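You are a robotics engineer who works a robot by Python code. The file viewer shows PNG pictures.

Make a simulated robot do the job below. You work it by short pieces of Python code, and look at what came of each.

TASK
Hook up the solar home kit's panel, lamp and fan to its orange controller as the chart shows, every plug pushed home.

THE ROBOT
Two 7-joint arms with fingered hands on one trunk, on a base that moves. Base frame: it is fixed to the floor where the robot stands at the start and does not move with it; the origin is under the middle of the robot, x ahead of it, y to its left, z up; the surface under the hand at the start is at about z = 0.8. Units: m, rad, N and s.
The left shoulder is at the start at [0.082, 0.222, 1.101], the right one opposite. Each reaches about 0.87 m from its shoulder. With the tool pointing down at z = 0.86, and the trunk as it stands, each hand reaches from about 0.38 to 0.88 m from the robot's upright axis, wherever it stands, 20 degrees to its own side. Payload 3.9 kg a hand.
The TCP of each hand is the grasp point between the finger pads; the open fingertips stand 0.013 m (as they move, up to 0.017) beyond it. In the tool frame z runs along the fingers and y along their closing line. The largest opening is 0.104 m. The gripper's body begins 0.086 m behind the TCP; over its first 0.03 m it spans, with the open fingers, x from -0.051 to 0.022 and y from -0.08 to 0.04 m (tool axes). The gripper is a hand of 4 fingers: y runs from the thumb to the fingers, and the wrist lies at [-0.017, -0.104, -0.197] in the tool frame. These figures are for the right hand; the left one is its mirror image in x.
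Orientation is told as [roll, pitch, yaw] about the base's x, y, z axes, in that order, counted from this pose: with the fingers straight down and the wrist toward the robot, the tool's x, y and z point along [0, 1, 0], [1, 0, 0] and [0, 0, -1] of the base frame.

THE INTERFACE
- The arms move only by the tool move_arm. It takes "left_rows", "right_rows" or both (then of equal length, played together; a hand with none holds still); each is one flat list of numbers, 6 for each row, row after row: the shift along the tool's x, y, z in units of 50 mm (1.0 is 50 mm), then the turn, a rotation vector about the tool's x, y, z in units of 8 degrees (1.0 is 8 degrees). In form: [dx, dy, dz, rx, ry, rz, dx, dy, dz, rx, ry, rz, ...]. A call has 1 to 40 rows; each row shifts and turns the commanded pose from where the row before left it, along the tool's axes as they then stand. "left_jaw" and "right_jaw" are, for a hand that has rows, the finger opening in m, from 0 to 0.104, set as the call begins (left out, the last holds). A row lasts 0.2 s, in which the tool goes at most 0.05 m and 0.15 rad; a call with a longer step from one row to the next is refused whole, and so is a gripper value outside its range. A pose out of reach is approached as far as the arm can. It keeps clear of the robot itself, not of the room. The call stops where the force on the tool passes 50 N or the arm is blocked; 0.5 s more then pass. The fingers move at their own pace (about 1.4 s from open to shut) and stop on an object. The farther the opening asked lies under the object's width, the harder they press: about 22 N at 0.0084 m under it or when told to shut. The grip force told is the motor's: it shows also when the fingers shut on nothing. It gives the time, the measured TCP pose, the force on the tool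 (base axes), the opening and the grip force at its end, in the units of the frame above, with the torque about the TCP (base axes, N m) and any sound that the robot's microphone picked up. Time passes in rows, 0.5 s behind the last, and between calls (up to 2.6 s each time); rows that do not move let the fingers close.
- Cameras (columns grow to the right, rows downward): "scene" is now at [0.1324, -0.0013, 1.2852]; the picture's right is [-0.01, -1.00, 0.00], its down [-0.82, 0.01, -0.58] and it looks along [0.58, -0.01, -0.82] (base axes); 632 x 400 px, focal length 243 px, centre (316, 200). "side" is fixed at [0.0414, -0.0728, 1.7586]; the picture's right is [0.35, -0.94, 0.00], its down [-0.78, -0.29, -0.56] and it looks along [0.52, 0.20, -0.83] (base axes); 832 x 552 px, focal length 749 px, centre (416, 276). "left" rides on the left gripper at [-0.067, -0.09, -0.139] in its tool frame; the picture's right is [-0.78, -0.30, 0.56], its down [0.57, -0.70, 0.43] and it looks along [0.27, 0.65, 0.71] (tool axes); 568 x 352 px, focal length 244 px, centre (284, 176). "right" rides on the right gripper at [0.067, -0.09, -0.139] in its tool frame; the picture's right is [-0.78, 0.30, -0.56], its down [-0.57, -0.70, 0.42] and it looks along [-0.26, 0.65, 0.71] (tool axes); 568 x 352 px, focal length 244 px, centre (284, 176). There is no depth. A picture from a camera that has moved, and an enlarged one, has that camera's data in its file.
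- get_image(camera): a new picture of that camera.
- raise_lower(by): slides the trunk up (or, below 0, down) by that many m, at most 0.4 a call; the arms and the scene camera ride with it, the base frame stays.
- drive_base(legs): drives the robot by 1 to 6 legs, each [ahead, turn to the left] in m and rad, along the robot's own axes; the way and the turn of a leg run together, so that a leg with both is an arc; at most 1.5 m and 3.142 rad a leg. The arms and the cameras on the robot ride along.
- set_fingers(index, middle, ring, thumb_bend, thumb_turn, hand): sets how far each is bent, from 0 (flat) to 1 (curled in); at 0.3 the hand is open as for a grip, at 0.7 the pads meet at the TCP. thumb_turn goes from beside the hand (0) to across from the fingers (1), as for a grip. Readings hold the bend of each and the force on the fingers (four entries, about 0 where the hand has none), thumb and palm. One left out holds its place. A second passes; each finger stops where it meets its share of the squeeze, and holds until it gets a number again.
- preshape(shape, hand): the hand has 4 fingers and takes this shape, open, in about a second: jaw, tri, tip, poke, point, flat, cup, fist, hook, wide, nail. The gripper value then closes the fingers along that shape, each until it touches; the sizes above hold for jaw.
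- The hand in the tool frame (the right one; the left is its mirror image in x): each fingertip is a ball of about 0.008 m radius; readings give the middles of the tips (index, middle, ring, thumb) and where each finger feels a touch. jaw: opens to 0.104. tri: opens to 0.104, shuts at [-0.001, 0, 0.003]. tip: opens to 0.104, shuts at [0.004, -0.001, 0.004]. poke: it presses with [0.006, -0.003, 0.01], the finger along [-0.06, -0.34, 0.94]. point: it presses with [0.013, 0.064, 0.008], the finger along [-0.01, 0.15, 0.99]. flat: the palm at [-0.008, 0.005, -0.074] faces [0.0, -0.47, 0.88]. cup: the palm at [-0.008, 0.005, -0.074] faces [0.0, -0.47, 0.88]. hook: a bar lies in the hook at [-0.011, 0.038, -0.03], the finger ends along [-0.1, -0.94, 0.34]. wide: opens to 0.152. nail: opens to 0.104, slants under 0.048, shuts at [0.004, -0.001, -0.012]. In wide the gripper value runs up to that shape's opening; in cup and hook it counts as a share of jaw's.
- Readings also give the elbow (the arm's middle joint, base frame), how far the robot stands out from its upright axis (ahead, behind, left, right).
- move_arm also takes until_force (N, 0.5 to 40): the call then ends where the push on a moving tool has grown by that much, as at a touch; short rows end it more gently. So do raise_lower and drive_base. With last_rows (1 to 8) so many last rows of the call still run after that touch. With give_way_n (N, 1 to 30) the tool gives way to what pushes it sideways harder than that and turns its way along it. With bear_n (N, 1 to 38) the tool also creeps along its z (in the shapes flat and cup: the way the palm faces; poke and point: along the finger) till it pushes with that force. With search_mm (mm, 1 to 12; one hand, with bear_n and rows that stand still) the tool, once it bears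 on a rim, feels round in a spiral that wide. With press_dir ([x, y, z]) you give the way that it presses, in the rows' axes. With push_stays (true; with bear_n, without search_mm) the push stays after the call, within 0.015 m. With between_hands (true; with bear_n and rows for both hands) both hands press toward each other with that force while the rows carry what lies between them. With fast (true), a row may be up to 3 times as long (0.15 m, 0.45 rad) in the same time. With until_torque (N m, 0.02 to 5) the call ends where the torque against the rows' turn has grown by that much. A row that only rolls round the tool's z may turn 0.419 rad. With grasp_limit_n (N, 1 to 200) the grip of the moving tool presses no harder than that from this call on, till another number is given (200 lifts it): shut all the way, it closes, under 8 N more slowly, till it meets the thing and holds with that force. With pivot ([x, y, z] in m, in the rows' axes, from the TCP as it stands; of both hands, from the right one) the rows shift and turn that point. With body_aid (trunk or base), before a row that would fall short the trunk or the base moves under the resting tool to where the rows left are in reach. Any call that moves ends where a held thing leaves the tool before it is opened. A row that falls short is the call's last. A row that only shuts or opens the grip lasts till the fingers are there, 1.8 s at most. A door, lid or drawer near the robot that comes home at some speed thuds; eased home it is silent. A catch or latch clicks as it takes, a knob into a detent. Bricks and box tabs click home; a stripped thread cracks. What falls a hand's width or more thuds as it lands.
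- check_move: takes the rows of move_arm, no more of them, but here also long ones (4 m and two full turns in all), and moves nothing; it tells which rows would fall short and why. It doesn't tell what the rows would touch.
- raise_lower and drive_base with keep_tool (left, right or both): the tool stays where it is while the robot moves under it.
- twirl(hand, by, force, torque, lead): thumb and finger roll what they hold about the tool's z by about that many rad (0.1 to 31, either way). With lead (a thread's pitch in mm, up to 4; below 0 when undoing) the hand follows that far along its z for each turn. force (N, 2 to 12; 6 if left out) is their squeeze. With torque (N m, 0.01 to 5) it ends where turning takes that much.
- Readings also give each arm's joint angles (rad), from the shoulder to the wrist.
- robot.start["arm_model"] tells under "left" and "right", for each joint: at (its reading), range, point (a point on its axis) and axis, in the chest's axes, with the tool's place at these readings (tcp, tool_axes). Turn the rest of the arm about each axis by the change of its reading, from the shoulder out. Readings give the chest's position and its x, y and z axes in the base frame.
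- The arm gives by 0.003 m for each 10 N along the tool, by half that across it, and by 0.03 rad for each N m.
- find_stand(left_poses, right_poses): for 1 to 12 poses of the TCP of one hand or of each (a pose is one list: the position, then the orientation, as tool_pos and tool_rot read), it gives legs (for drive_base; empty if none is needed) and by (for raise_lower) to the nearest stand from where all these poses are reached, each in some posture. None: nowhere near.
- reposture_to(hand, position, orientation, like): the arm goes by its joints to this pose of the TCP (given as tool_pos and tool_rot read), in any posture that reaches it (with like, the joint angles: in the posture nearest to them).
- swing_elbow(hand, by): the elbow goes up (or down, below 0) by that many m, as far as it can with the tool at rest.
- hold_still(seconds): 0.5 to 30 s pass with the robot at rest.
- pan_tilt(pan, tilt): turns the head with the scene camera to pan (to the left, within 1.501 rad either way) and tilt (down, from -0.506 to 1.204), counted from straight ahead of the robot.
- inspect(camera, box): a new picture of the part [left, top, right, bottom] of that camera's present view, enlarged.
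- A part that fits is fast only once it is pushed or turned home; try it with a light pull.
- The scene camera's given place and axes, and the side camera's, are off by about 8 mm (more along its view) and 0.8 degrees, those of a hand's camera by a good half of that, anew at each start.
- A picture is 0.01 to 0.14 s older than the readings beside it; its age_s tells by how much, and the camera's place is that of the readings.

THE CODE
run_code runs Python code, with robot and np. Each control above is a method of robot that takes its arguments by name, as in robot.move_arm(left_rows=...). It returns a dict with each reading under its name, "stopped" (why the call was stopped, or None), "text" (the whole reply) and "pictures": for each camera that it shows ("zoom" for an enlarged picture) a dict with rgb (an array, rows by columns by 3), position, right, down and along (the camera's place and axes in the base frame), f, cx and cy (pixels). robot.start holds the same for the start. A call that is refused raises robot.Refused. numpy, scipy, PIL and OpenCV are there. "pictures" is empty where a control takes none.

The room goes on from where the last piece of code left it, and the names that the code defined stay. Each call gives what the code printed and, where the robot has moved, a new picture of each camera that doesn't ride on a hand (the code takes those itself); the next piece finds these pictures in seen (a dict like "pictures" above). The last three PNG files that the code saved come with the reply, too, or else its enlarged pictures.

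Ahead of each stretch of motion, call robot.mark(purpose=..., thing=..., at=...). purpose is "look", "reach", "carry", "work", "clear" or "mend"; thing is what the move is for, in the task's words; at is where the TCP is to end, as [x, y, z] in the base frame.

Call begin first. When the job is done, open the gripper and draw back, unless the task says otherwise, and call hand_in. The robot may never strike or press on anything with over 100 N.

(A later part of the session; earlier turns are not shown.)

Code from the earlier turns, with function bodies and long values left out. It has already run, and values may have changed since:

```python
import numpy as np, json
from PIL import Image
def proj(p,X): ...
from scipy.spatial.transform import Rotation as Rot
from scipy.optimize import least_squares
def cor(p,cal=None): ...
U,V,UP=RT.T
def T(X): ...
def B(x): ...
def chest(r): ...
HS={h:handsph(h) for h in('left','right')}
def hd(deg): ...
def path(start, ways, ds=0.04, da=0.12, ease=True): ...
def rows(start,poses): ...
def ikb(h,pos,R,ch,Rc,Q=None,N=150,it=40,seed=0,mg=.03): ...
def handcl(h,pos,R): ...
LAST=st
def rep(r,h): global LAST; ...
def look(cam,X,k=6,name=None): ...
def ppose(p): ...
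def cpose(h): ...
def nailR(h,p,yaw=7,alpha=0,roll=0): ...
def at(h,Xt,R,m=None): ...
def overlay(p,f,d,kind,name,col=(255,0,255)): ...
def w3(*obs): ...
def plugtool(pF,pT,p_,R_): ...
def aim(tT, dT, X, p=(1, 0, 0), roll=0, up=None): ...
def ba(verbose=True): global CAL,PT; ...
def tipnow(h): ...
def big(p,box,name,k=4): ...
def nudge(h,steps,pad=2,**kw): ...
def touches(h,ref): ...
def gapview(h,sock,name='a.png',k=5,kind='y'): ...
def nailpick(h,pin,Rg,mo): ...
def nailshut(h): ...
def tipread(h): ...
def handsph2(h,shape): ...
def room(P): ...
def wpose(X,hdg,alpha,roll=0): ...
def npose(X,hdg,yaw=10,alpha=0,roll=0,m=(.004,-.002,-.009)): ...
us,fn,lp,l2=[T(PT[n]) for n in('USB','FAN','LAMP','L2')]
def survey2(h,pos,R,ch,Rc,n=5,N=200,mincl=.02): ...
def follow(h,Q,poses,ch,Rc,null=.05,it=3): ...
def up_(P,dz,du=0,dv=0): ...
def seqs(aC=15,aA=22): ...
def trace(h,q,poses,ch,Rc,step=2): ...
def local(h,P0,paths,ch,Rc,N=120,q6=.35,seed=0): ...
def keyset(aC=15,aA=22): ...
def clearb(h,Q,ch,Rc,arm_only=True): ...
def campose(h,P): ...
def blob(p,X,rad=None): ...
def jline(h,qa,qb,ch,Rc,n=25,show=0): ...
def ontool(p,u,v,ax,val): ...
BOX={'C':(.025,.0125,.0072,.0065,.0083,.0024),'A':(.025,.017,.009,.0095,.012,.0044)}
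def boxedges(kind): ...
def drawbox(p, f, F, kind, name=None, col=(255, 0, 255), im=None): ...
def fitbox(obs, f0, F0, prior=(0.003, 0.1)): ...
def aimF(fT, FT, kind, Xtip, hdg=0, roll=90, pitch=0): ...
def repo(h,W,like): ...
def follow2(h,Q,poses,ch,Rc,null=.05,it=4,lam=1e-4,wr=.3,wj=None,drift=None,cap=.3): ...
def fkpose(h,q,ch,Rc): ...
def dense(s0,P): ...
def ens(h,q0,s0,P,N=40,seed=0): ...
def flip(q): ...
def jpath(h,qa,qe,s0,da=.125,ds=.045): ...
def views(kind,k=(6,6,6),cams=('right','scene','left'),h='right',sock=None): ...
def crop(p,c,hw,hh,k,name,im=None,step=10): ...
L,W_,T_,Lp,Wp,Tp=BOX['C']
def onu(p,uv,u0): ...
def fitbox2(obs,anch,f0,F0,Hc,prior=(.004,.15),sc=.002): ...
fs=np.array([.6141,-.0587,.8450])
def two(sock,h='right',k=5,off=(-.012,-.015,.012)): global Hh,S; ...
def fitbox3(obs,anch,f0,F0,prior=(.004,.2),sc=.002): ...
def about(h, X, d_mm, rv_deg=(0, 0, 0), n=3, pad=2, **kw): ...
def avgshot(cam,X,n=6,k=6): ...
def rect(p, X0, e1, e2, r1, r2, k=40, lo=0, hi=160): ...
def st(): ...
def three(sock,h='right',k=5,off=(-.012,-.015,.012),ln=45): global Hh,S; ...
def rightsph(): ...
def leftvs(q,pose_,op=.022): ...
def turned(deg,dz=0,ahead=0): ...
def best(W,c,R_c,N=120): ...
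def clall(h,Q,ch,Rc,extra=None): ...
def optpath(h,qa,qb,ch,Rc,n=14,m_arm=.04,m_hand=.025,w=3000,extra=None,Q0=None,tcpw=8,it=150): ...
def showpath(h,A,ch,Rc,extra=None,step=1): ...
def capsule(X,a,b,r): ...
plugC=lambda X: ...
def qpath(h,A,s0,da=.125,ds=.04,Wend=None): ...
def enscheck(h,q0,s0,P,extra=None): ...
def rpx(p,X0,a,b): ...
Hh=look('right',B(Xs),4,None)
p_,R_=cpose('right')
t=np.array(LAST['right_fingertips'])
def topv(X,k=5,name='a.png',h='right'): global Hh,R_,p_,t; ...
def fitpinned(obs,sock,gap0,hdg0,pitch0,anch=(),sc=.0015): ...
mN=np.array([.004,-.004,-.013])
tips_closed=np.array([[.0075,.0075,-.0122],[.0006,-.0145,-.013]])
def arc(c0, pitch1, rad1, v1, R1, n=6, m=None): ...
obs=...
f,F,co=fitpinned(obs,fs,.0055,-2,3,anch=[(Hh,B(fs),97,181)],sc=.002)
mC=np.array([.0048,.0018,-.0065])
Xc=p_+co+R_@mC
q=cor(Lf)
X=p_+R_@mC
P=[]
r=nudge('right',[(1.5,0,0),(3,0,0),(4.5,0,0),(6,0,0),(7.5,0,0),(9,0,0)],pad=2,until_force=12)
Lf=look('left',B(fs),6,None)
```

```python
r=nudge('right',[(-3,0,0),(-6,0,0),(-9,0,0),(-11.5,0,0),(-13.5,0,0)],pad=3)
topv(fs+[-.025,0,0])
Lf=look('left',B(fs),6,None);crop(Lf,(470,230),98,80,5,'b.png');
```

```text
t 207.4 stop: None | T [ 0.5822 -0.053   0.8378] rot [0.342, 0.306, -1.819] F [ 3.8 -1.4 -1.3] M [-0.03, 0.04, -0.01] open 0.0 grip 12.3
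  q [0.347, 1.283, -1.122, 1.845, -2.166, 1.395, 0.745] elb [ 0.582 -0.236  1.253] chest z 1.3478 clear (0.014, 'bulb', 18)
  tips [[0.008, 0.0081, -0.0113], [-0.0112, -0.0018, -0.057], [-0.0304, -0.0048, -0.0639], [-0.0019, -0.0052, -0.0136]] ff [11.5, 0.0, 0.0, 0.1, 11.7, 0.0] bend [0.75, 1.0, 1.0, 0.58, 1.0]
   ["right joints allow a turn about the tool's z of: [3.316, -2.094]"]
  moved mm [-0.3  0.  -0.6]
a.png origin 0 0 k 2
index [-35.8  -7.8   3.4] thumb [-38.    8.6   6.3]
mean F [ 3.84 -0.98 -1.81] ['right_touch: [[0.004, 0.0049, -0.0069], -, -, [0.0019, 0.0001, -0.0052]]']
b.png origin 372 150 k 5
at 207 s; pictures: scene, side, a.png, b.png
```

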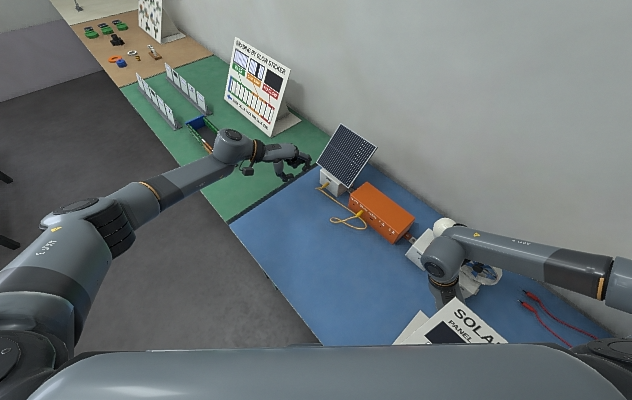

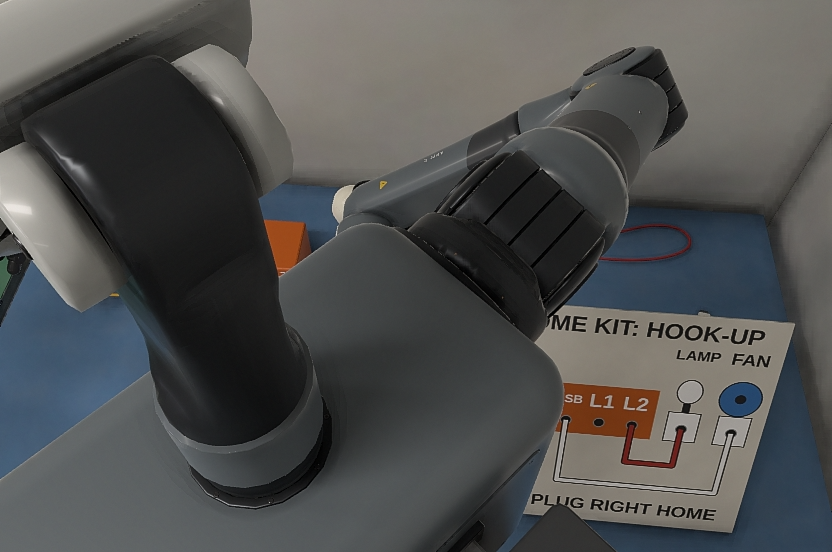

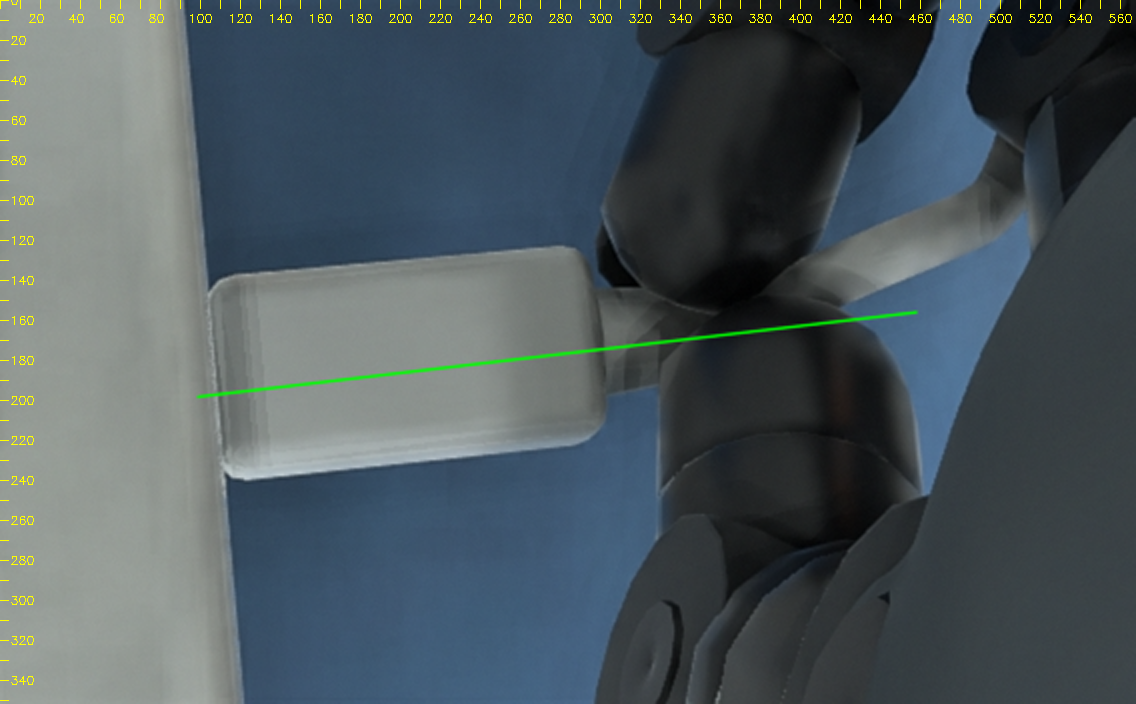

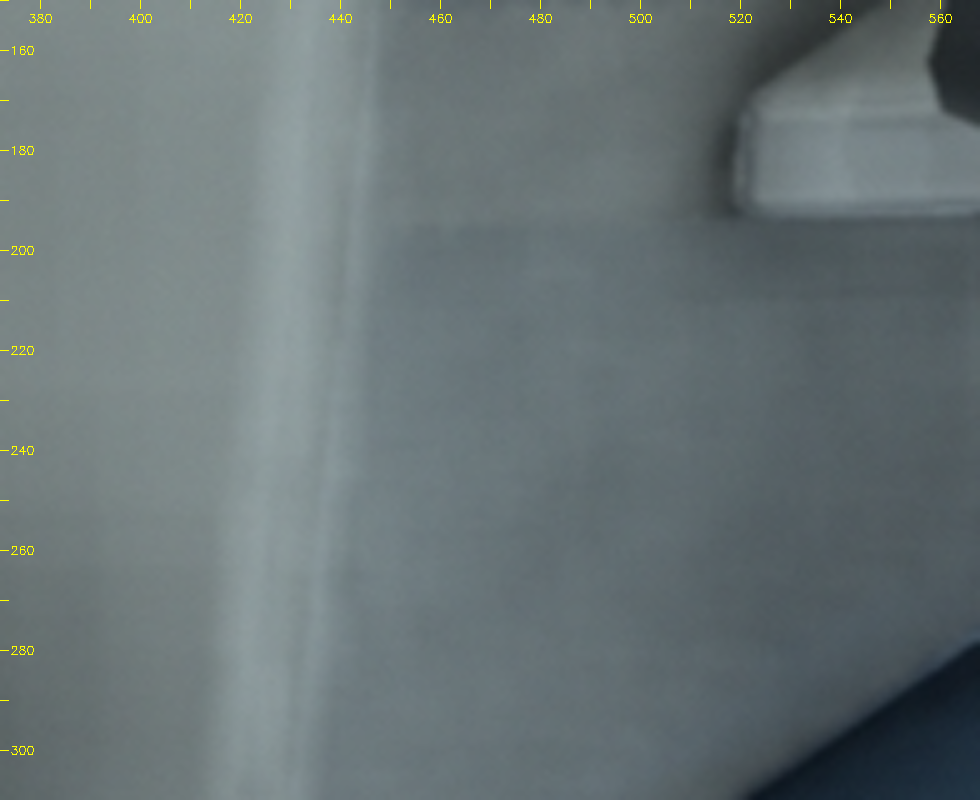

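```python
ch,Rc=chest(LAST);s0=cpose('right');q0=np.array(LAST['right_joint angles'])
Ch,rh=handsph2('right','nail');HS['right']=(np.r_[Ch,[[.009,.018,-.012],[.001,-.02,-.013]]],np.r_[rh,.009,.009])
plugC=lambda X:{'plugC':capsule(X,fs,fs+[-.035,0,0],.006),'cable':np.minimum(capsule(X,fs+[-.035,0,0],[.555,-.065,.858],.003),capsule(X,[.555,-.065,.858],[.52,-.17,.815],.003))}
Wl=(s0[0]+B([.003,.004,.04]),s0[1]);Ql=follow('right',q0[None],path(s0,[Wl],.01,.1,False),ch,Rc);ql=Ql[0][0];print(Ql[2],Ql[3],handcl('right',*Wl))
RA=nailR('right',hd(7),20,12,0);WA=(at('right',[.61,-.465,.875],RA,mN),RA)
Q,ok=ikb('right',WA[0],WA[1],ch,Rc,N=400,mg=.05);Q=Q[ok&(Q[:,5]>0)&(Q[:,4]<-1)&(Q[:,2]<.6)&(Q[:,1]>0)];Q=Q[np.argsort(Q[:,2])];cl,nm,E=clearb('right',Q,ch,Rc)
for i in np.unique([np.abs(Q[:,2]-x).argmin() for x in np.arange(-2.4,.5,.5)]): print(Q[i].round(2),cl[i].round(3),nm[i])
qA=Q[np.abs(Q[:,2]+1.2).argmin()]
A=optpath('right',ql,qA,ch,Rc,extra=plugC,w=3000,m_arm=.04,m_hand=.03,tcpw=15);showpath('right',A,ch,Rc,plugC)
```

```text
[0.0192] ['bulb@0'] [('fan', 0.02), ('ring', 0.034), ('chart', 0.044)]
[ 0.75  1.78 -2.39  1.56 -2.    0.4   0.02] 0.047 chart
[ 0.31  1.83 -1.9   1.58 -1.99  0.45 -0.04] 0.047 chart
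[-0.17  1.84 -1.38  1.58 -1.98  0.48 -0.08] 0.048 chart
[-0.61  1.82 -0.9   1.57 -1.97  0.51 -0.12] 0.048 chart
[-1.01  1.74 -0.43  1.55 -1.99  0.58 -0.18] 0.048 chart
[-1.1   1.7  -0.31  1.55 -2.01  0.61 -0.21] 0.048 chart
0 [ 0.584 -0.05   0.878] [ 0.41  1.38 -1.14  1.95 -2.09  1.43  0.76] arm 0.037 chart hand 0.020 fan
1 [ 0.577 -0.07   0.887] [ 0.38  1.45 -1.11  1.96 -1.99  1.41  0.7 ] arm 0.039 chart hand 0.029 fan
2 [ 0.576 -0.095  0.889] [ 0.33  1.51 -1.1   1.97 -1.93  1.38  0.65] arm 0.039 chart hand 0.029 fan
3 [ 0.575 -0.123  0.888] [ 0.28  1.57 -1.1   1.97 -1.9   1.33  0.59] arm 0.039 chart hand 0.029 fan
4 [ 0.578 -0.152  0.879] [ 0.23  1.61 -1.11  1.95 -1.9   1.27  0.53] arm 0.041 chart hand 0.030 ring
5 [ 0.582 -0.181  0.871] [ 0.17  1.64 -1.11  1.93 -1.91  1.21  0.48] arm 0.043 ring hand 0.032 ring
6 [ 0.586 -0.21   0.865] [ 0.12  1.68 -1.12  1.9  -1.91  1.15  0.42] arm 0.049 chart hand 0.050 ring
7 [ 0.59  -0.239  0.86 ] [ 0.06  1.71 -1.12  1.87 -1.91  1.08  0.36] arm 0.052 chart hand 0.062 table
8 [ 0.593 -0.268  0.856] [ 0.01  1.73 -1.13  1.84 -1.92  1.01  0.31] arm 0.055 chart hand 0.058 table
9 [ 0.596 -0.298  0.853] [-0.05  1.76 -1.13  1.81 -1.92  0.94  0.25] arm 0.056 chart hand 0.055 table
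10 [ 0.599 -0.327  0.851] [-0.1   1.78 -1.14  1.78 -1.93  0.87  0.19] arm 0.057 chart hand 0.054 table
11 [ 0.602 -0.356  0.851] [-0.16  1.79 -1.14  1.74 -1.93  0.8   0.13] arm 0.057 chart hand 0.053 table
12 [ 0.604 -0.384  0.851] [-0.21  1.81 -1.14  1.71 -1.94  0.72  0.08] arm 0.056 chart hand 0.054 table
13 [ 0.606 -0.412  0.853] [-0.27  1.82 -1.15  1.67 -1.95  0.65  0.02] arm 0.054 chart hand 0.056 table
14 [ 0.607 -0.44   0.857] [-0.32  1.83 -1.15  1.62 -1.96  0.57 -0.04] arm 0.051 chart hand 0.060 table
15 [ 0.608 -0.468  0.861] [-0.37  1.83 -1.16  1.58 -1.97  0.49 -0.1 ] arm 0.048 chart hand 0.064 table
at 207 s; pictures: none, as the robot has not moved
```

```python
robot.mark(purpose='clear',thing="fan's white plug",at=[float(x) for x in Wl[0]])
r=robot.move_arm(right_rows=rows(s0,[(s0[0]+B([.002,0,0]),s0[1])]*2+path((s0[0]+B([.002,0,0]),s0[1]),[Wl],.012,.1,False)),right_jaw=.024);rep(r,'right')
topv(fs+[-.025,0,0],4,'b.png')
s1=cpose('right');q1=np.array(LAST['right_joint angles']);A[0]=q1
P=qpath('right',A,s1);H=enscheck('right',q1,s1,P,plugC)
d,ks=clall('right',H.reshape(-1,7),ch,Rc);assert r['stopped'] is None and d[:,:19].min()>.02
robot.mark(purpose='reach',thing="controller's white USB plug",at=[float(x) for x in WA[0]])
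r=robot.move_arm(right_rows=rows(s1,P));rep(r,'right')
Image.fromarray(np.asarray(robot.get_image(camera='right')['pictures']['right']['rgb'])).resize((1136,704)).save('c.png')
Hh=look('right',B([.62,-.467,.808]),5,None);crop(Hh,(284,176),284,176,2,'a.png');
```

```text
t 209.0 stop: None | T [ 0.5811 -0.0498  0.8769] rot [0.339, 0.304, -1.821] F [ 0.7 -0.  -0.3] M [-0.02, 0.02, 0.0] open 0.0245 grip 0.1
  q [0.367, 1.37, -1.086, 1.951, -2.103, 1.443, 0.756] elb [ 0.584 -0.243  1.282] chest z 1.3479 clear (0.022, 'fan', 50)
  tips [[0.0081, 0.018, -0.0117], [-0.0115, -0.0044, -0.0459], [-0.0305, -0.0065, -0.0536], [0.0007, -0.0203, -0.0133]] ff [0.0, 0.0, 0.0, 0.0, 0.0, 0.0] bend [0.71, 0.93, 0.95, 0.5, 1.0]
   ["right joints allow a turn about the tool's z of: [3.491, -2.094]"]
b.png origin 0 0 k 2
index [-41.8 -12.   40. ] thumb [-29.7  23.6  50.6]
mean F None []
rows 12 end [-0.07  1.84 -1.49  1.58 -1.98  0.47 -0.07] sd [0.21 0.01 0.23 0.   0.01 0.02 0.02] arm clearance min/10%/median 0.036 0.036 0.036 chart max step 0.06
t 211.8 stop: None | T [ 0.6113 -0.4683  0.8647] rot [0.198, 0.074, -1.509] F [-1.1 -0.5 -0.5] M [0.01, 0.01, -0.02] open 0.0245 grip 0.0
  q [-0.194, 1.848, -1.354, 1.588, -1.96, 0.471, -0.098] elb [ 0.542 -0.316  1.399] chest z 1.3479 clear (0.049, 'chart', 16)
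  tips [[0.0081, 0.018, -0.0117], [-0.0115, -0.0044, -0.0459], [-0.0305, -0.0065, -0.0536], [0.0007, -0.0203, -0.0133]] ff [0.0, 0.1, 0.0, 0.1, 0.0, 0.1] bend [0.71, 0.93, 0.95, 0.5, 1.0]
   ["right joints allow a turn about the tool's z of: [5.061, -0.524]"]
a.png origin 0 0 k 2
at 212 s; pictures: scene, side, b.png, c.png, a.png
```

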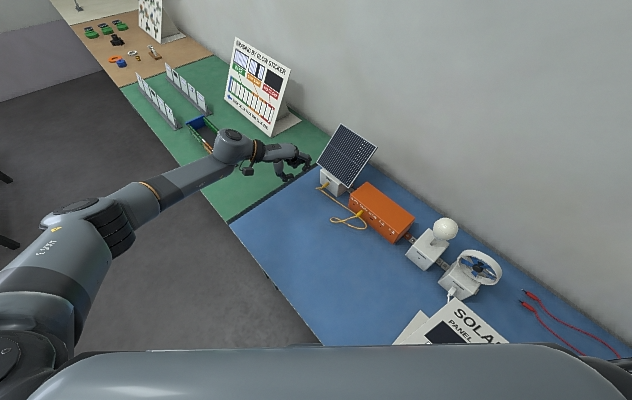

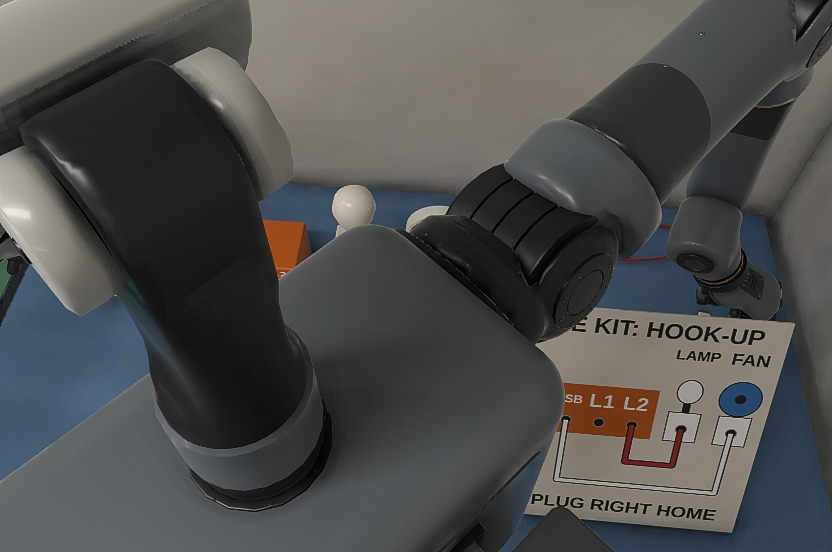

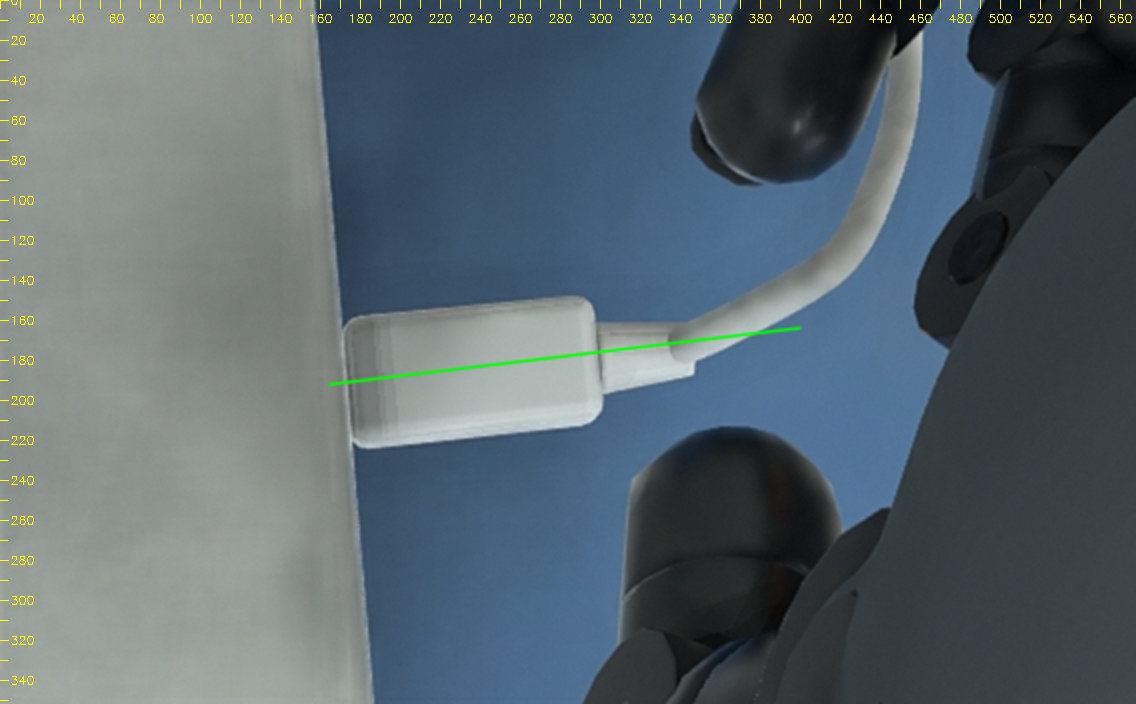

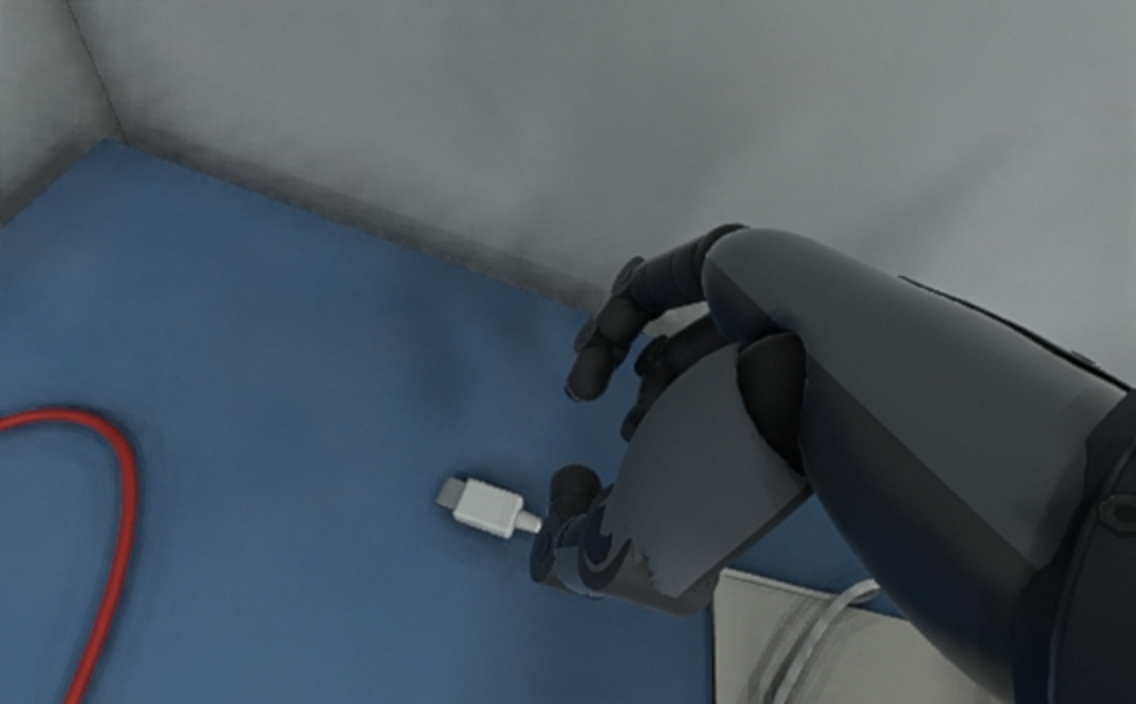

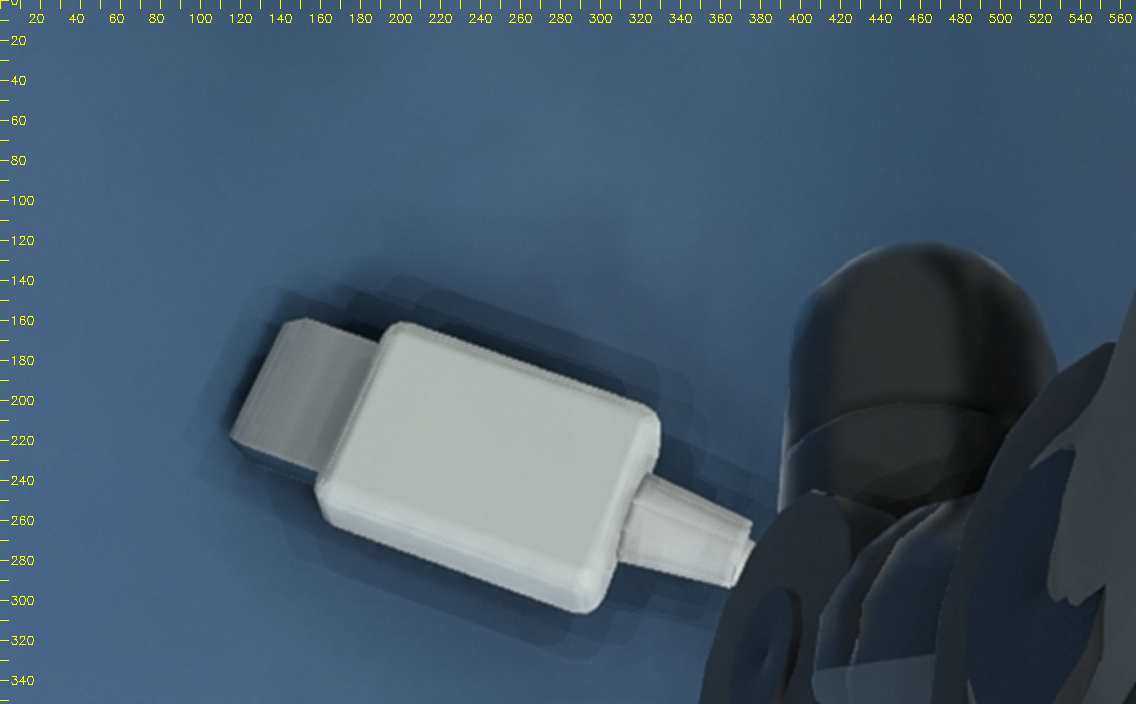

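```python
LA,WA_,TA,LpA,WpA,TpA=BOX['A'];Hh['cam']='right'
obs=[(Hh,(0,WA_/2,-TA/2),196,158),(Hh,(0,-WA_/2,-TA/2),155,246),(Hh,(-LA,WA_/2,-TA/2),334,205),(Hh,(-LA,-WA_/2,-TA/2),298,293),(Hh,(0,-WA_/2,TA/2),163,264),(Hh,(-LA,-WA_/2,TA/2),297,310),(Hh,(LpA,WpA/2-.0005,0),141,162),(Hh,(LpA,-WpA/2+.0005,0),115,219)]
def Fof(hdg,pitch=0,roll=0):
    a=np.array([np.cos(hdg)*np.cos(pitch),np.sin(hdg)*np.cos(pitch),np.sin(pitch)]);w=np.cross(a,[0,0,1]);w/=np.linalg.norm(w);F=np.c_[B(a),B(w),B(np.cross(a,w))];return Rot.from_rotvec(F[:,0]*roll).as_matrix()@F
def res(x,free):
    F=Fof(x[2],x[3]*free,x[4]*free);f=B([x[0],x[1],.8045]);return np.concatenate([proj(cor(p),f+F@(np.array(X)*x[5:8]))-[u,v] for p,X,u,v in obs]+[(x[5:8]-1)*20,x[3:5]*5])
for free in(0,1):
    s=least_squares(res,[.63,-.46,0,0,0,1,1,1],args=(free,),x_scale=[.001,.001,.05,.05,.05,.05,.05,.05]);print(s.x[:2].round(4),np.degrees(s.x[2:5]).round(1),s.x[5:].round(3),res(s.x,free)[:16].round(1))
    if not free: xA=s.x.copy()
fA=B([xA[0],xA[1],.8045]);FA=Fof(xA[2]);crop(Hh,(284,176),284,176,2,'a.png',drawbox(Hh,fA,FA,'A'))
print('sleeve end',T(fA+FA@[-.035,0,0]),proj(cor(Hh),fA+FA@[-.035,0,0]))
Sd=look('side',fA,6,'b.png')
Lf=look('left',B(us),6,None);crop(Lf,(284,176),70,50,8,'c.png');
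```

```text
[ 0.6365 -0.4579] [-5.8  0.   0. ] [1.015 0.984 0.853] [ 2.8 -0.5 10.3  4.3 -3.4  0.6  5.7  5.5 -6.  -4.7 -5.3 -4.2 -3.7 -1.8 -0.9  0.5]
[ 0.6363 -0.4578] [-10.5 -17.6   0.3] [1.019 0.962 1.018] [ 0.6 -0.9  1.1 -1.1 -1.5 -1.3 -0.   2.  -1.6 -2.   1.3  0.5  0.5  2.2 -0.5  0.6]
a.png origin 0 0 k 2
sleeve end [ 0.6017 -0.4544  0.8045] [360.3393 272.7601]
c.png origin 214 126 k 8
at 212 s; pictures: a.png, b.png, c.png
```

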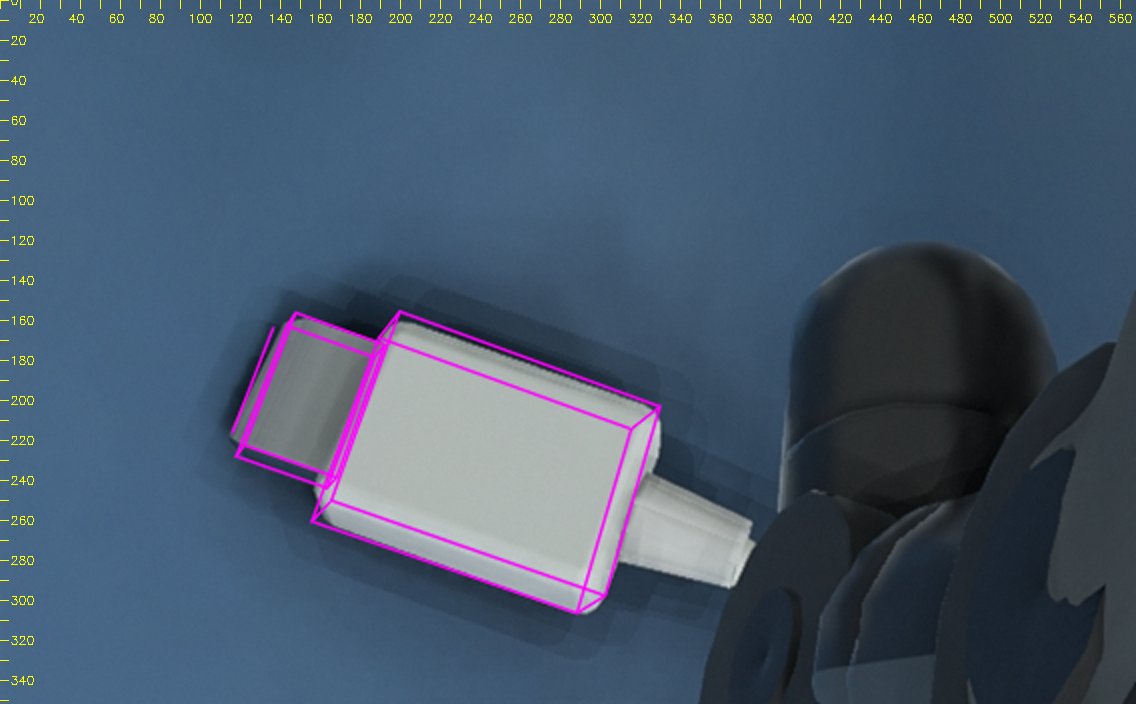

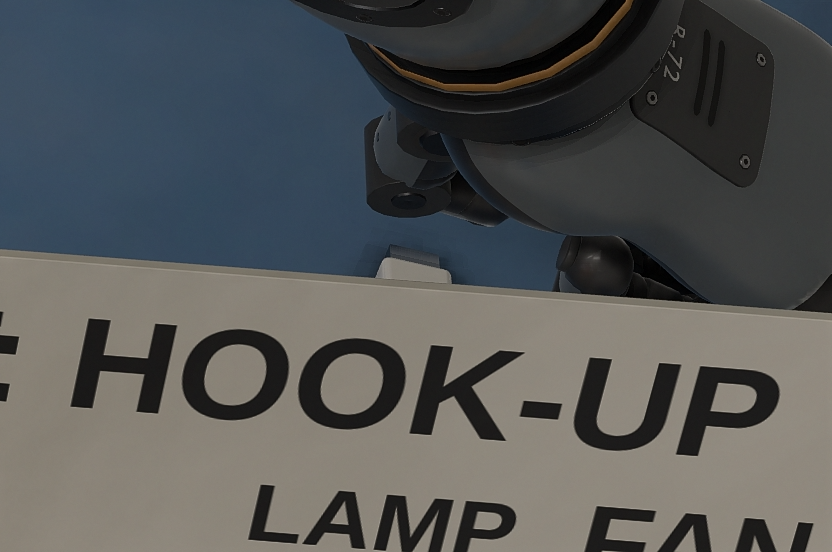

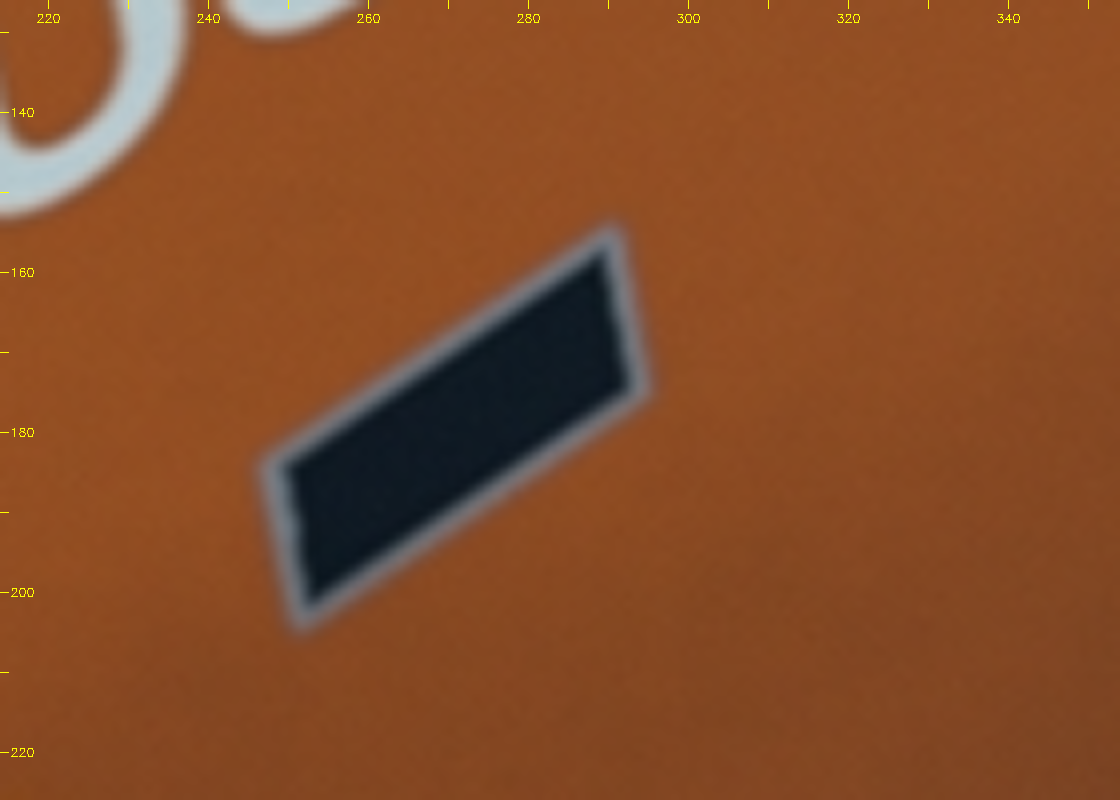

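```python
def handfor(F,yaw,alpha,roll=0):
    # hand attitude that stands to the plug frame F as nailR(yaw,alpha,roll) stands to a level plug heading into the table
    return F@Fof(0).T@nailR('right',hd(0),yaw,alpha,roll)
FA=Fof(np.radians(-10.3),np.radians(-16.5));fA=B([.6363,-.4578,.8048]);mS=np.array([.004,-.001,-.0125]);ch,Rc=chest(LAST);q0=np.array(LAST['right_joint angles']);s0=cpose('right')
usb=np.array([.6141,.2512,.8455])
for yaw,alpha,roll in((24,20,0),(24,15,0),(18,20,0),(28,24,0)):
    R=handfor(FA,yaw,alpha,roll);W=(fA+FA@[-.034,0,-.001]-R@mS,R);Wu=(W[0]+UP*.025,R)
    Qq,err,cl,who,mg,spd,H=follow('right',q0[None],path(s0,[Wu,W],.02,.1,False),ch,Rc);print(yaw,alpha,'pick',Qq[0].round(2),cl.round(3),who,handcl('right',*W)[:2],[(FA.T@(W[0]+R@c-fA)*1e3).round(1) for c in tips_closed])
    R2=handfor(Fof(0),yaw,alpha,roll);W2_=(B(usb+[-.034,0,.001])-R2@mS,R2)
    Q,ok=ikb('right',W2_[0],W2_[1],ch,Rc,N=300,mg=.05);Q=Q[ok&(Q[:,5]>0)&(Q[:,4]<-.5)&(Q[:,2]<.6)&(Q[:,1]>0)];Q=Q[np.argsort(Q[:,2])];cl,nm,E=clearb('right',Q,ch,Rc);print('   usb hand',handcl('right',*W2_)[:2])
    for i in np.unique([np.abs(Q[:,2]-x).argmin() for x in np.arange(-2.4,0,.5)]) if len(Q) else []: print('     ',Q[i].round(2),cl[i].round(3),nm[i])
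```

```text
24 20 pick [-0.14  1.6  -1.34  1.24 -1.36  0.72 -0.49] [0.062] ['chart@0'] [('table', 0.006), ('foot', 0.05)] [array([-34.1,   9.2,  -0.6]), array([-31.9, -13.7,  -2.3])]
   usb hand [('ctrl', 0.014), ('table', 0.036)]
      [ 1.34  0.22 -2.41  0.66 -0.87  1.31  0.33] 0.085 panel
      [ 1.19  0.3  -1.9   0.63 -1.4   1.46  0.38] 0.083 panel
      [ 1.03  0.32 -1.43  0.63 -1.87  1.61  0.38] 0.083 panel
      [ 0.84  0.27 -0.89  0.69 -2.42  1.77  0.3 ] 0.083 chart
      [ 0.72  0.19 -0.54  0.75 -2.81  1.86  0.2 ] 0.054 chart
24 15 pick [-0.13  1.58 -1.34  1.18 -1.27  0.8  -0.62] [0.065] ['chart@0'] [('table', 0.006), ('foot', 0.054)] [array([-34.2,   9.2,  -0.6]), array([-31.8, -13.7,  -2.1])]
   usb hand [('ctrl', 0.011), ('table', 0.036)]
      [ 1.32  0.24 -2.4   0.63 -0.82  1.34  0.23] 0.077 panel
      [ 1.18  0.31 -1.9   0.59 -1.33  1.48  0.28] 0.074 panel
      [ 1.02  0.32 -1.41  0.59 -1.82  1.62  0.28] 0.074 panel
      [ 0.86  0.28 -0.9   0.63 -2.34  1.76  0.23] 0.077 panel
      [ 0.73  0.18 -0.47  0.71 -2.81  1.87  0.12] 0.057 chart
18 20 pick [-0.14  1.61 -1.34  1.28 -1.47  0.69 -0.46] [0.063] ['chart@0'] [('table', 0.006), ('foot', 0.05)] [array([-33.2,   9.2,  -1. ]), array([-33.3, -13.9,  -1.8])]
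   usb hand [('ctrl', 0.019), ('table', 0.037)]
      [ 1.34  0.2  -2.4   0.65 -0.94  1.34  0.28] 0.089 panel
      [ 1.19  0.28 -1.9   0.62 -1.45  1.49  0.32] 0.087 panel
      [ 1.02  0.31 -1.41  0.64 -1.96  1.64  0.31] 0.088 panel
      [ 0.84  0.26 -0.91  0.69 -2.47  1.79  0.23] 0.083 chart
      [ 0.74  0.19 -0.61  0.75 -2.81  1.87  0.14] 0.057 chart
28 24 pick [-0.15  1.61 -1.34  1.27 -1.36  0.67 -0.38] [0.06] ['chart@0'] [('table', 0.005), ('foot', 0.048)] [array([-34.7,   9.1,  -0.4]), array([-31.2, -13.5,  -2.8])]
   usb hand [('ctrl', 0.014), ('table', 0.035)]
      [ 1.37  0.21 -2.44  0.7  -0.85  1.27  0.44] 0.089 panel
      [ 1.19  0.31 -1.91  0.66 -1.41  1.44  0.5 ] 0.086 panel
      [ 1.03  0.33 -1.44  0.67 -1.88  1.59  0.49] 0.087 panel
      [ 0.83  0.28 -0.89  0.72 -2.45  1.76  0.41] 0.078 chart
      [ 0.71  0.19 -0.56  0.78 -2.81  1.84  0.31] 0.049 chart
at 212 s; pictures: none, as the robot has not moved
```

```python
import inspect as _ins
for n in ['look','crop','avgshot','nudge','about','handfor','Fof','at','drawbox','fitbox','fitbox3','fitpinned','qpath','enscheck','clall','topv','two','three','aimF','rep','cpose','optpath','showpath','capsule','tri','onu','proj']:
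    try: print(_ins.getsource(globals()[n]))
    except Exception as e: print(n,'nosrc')
pr=look('right',fA,5,'a.png')
print(type(pr), pr.keys() if hasattr(pr,'keys') else pr)
```

```text
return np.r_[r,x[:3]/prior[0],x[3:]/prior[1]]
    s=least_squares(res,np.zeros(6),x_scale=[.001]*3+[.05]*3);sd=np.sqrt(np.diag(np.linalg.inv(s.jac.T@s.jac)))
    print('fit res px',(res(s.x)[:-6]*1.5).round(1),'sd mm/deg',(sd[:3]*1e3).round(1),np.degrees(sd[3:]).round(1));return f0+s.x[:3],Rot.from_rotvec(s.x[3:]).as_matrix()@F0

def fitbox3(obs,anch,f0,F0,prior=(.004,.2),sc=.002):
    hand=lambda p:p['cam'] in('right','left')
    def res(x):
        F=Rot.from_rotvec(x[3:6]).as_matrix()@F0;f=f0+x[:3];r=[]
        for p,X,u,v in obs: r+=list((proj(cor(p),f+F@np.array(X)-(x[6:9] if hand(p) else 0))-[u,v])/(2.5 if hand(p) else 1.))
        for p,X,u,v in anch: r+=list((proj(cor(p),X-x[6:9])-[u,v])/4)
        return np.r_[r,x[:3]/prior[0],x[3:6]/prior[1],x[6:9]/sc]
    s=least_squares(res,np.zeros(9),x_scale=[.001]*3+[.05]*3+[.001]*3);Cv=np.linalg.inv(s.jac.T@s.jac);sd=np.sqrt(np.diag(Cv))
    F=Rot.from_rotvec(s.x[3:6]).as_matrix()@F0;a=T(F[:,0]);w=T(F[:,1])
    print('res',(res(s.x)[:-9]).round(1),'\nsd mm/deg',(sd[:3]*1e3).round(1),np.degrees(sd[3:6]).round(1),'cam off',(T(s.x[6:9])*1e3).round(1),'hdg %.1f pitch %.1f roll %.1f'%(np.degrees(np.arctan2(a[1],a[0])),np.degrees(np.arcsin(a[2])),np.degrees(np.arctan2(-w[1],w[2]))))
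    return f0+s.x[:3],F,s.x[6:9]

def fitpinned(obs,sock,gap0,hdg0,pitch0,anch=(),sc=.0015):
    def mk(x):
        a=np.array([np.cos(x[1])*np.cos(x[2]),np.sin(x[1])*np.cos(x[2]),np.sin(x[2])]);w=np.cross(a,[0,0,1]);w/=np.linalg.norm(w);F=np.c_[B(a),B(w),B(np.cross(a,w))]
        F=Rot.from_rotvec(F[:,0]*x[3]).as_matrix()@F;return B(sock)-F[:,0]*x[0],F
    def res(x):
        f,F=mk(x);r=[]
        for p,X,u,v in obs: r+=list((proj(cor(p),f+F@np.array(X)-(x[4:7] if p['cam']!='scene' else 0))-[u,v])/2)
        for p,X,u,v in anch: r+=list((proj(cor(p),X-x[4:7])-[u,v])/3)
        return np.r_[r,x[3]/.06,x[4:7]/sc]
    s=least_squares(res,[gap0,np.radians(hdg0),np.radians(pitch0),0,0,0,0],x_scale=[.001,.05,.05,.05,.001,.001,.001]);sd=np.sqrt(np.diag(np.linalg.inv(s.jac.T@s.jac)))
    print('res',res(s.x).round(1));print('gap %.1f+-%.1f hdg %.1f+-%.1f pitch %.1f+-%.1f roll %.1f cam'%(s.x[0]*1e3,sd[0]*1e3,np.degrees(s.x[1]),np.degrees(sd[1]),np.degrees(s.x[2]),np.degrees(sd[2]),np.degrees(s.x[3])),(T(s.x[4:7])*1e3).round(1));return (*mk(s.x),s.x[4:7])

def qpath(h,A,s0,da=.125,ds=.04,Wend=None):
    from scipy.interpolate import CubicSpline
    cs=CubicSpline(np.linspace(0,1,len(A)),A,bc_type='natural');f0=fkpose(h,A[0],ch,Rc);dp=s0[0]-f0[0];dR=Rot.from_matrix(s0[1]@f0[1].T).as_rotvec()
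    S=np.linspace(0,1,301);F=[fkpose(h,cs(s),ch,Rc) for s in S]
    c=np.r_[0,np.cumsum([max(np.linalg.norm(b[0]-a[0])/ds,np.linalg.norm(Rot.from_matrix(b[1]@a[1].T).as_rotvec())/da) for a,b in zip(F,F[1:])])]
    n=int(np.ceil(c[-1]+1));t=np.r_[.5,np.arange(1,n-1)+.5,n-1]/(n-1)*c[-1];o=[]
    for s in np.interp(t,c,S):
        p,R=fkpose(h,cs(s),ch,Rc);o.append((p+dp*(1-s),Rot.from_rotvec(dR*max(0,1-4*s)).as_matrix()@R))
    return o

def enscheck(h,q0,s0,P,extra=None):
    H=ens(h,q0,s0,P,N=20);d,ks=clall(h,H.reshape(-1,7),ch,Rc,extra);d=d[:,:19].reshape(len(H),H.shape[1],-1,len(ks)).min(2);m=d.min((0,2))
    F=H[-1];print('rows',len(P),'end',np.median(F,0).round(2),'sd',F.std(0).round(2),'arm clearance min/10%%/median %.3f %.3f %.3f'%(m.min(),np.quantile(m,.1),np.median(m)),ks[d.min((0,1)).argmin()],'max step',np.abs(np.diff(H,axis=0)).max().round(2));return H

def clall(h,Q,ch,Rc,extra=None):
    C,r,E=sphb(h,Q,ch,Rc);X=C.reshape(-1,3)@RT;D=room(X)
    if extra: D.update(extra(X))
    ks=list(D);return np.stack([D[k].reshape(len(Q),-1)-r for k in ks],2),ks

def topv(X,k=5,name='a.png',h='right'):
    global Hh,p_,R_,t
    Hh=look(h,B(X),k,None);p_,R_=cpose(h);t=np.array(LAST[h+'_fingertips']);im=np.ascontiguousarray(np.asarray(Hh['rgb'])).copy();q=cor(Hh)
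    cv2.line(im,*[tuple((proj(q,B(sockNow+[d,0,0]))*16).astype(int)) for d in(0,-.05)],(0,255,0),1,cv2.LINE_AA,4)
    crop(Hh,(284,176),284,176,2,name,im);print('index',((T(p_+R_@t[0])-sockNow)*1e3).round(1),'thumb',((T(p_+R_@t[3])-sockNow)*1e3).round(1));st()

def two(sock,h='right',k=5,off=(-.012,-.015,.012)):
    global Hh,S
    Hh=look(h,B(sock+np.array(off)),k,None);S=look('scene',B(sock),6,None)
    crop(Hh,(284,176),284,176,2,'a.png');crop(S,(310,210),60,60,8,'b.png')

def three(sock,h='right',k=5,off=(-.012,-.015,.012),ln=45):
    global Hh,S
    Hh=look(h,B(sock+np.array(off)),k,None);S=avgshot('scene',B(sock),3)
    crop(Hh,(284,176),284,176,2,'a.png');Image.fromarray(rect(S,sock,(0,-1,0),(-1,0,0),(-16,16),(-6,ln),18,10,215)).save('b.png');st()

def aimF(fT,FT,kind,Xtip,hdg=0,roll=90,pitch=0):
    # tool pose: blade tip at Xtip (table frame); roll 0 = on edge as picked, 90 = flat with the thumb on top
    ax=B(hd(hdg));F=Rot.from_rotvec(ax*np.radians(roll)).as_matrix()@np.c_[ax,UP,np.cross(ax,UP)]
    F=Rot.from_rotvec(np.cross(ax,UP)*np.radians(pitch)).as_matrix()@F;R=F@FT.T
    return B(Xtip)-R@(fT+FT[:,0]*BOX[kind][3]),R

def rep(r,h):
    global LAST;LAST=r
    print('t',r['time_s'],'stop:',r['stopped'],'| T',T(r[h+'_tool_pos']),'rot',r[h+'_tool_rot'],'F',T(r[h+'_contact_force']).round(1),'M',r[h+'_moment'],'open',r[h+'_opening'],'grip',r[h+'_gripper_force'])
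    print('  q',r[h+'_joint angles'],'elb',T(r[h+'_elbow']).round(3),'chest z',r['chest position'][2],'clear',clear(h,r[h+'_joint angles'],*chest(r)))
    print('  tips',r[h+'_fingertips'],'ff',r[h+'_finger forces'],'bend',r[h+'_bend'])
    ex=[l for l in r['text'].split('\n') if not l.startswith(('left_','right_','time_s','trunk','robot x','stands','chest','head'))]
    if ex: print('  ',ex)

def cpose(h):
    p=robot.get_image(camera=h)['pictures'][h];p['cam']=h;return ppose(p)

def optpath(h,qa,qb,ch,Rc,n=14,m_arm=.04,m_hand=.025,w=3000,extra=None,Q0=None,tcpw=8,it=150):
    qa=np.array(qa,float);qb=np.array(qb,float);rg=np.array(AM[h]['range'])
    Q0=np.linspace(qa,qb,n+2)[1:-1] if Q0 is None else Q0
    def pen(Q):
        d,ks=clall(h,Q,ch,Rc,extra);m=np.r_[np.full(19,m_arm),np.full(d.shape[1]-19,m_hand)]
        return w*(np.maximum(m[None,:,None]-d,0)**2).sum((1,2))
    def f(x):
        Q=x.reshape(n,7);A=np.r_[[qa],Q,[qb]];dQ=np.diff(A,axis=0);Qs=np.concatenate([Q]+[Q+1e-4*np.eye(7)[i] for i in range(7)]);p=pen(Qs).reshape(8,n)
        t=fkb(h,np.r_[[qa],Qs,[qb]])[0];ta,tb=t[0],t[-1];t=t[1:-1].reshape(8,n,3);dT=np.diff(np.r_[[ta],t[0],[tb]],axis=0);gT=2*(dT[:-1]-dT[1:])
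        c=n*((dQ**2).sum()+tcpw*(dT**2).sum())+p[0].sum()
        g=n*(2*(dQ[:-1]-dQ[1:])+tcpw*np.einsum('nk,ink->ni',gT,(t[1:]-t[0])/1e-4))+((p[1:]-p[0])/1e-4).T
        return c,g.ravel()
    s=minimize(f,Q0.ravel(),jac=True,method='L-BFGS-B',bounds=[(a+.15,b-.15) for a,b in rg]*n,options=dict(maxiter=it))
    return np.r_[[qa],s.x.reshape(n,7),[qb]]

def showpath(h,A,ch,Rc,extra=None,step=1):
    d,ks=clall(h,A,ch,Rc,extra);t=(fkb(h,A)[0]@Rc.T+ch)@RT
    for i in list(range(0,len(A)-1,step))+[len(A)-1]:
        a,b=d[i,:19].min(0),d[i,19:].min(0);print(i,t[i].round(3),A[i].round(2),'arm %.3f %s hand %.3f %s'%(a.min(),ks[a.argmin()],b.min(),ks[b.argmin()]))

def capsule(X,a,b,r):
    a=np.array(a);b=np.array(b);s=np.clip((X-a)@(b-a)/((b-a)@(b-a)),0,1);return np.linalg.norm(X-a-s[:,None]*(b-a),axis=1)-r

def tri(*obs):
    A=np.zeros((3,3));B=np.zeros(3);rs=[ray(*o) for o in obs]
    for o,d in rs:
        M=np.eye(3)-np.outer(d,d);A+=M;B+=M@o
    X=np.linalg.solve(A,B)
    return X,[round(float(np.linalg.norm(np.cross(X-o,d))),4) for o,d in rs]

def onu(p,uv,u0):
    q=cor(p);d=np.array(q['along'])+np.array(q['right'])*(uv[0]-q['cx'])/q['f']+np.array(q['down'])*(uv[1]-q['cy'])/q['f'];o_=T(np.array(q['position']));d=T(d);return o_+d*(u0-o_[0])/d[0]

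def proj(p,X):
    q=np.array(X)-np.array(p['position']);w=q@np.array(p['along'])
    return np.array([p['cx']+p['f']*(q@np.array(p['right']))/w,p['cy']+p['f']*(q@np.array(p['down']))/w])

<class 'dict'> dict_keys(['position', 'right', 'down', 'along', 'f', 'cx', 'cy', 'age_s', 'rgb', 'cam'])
at 212 s; pictures: a.png
```

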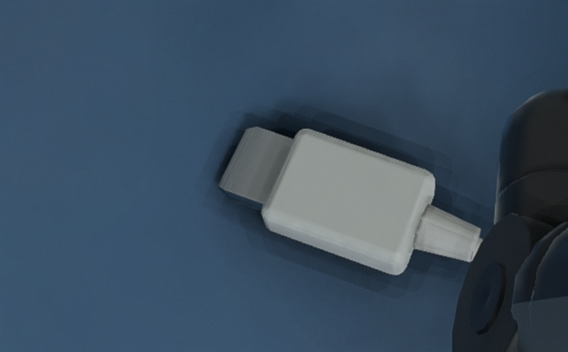

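```python
drawbox(pr,fA,FA,'A','a.png')
p1=robot.get_image(camera='right')['pictures']['right'];p1['cam']='right'
Image.fromarray(np.asarray(p1['rgb'])).resize((1136,704)).save('b.png')
p2=robot.get_image(camera='side')['pictures']['side'];p2['cam']='side'
Image.fromarray(np.asarray(p2['rgb'])).save('c.png')
```

```text
at 212 s; pictures: a.png, b.png, c.png
```

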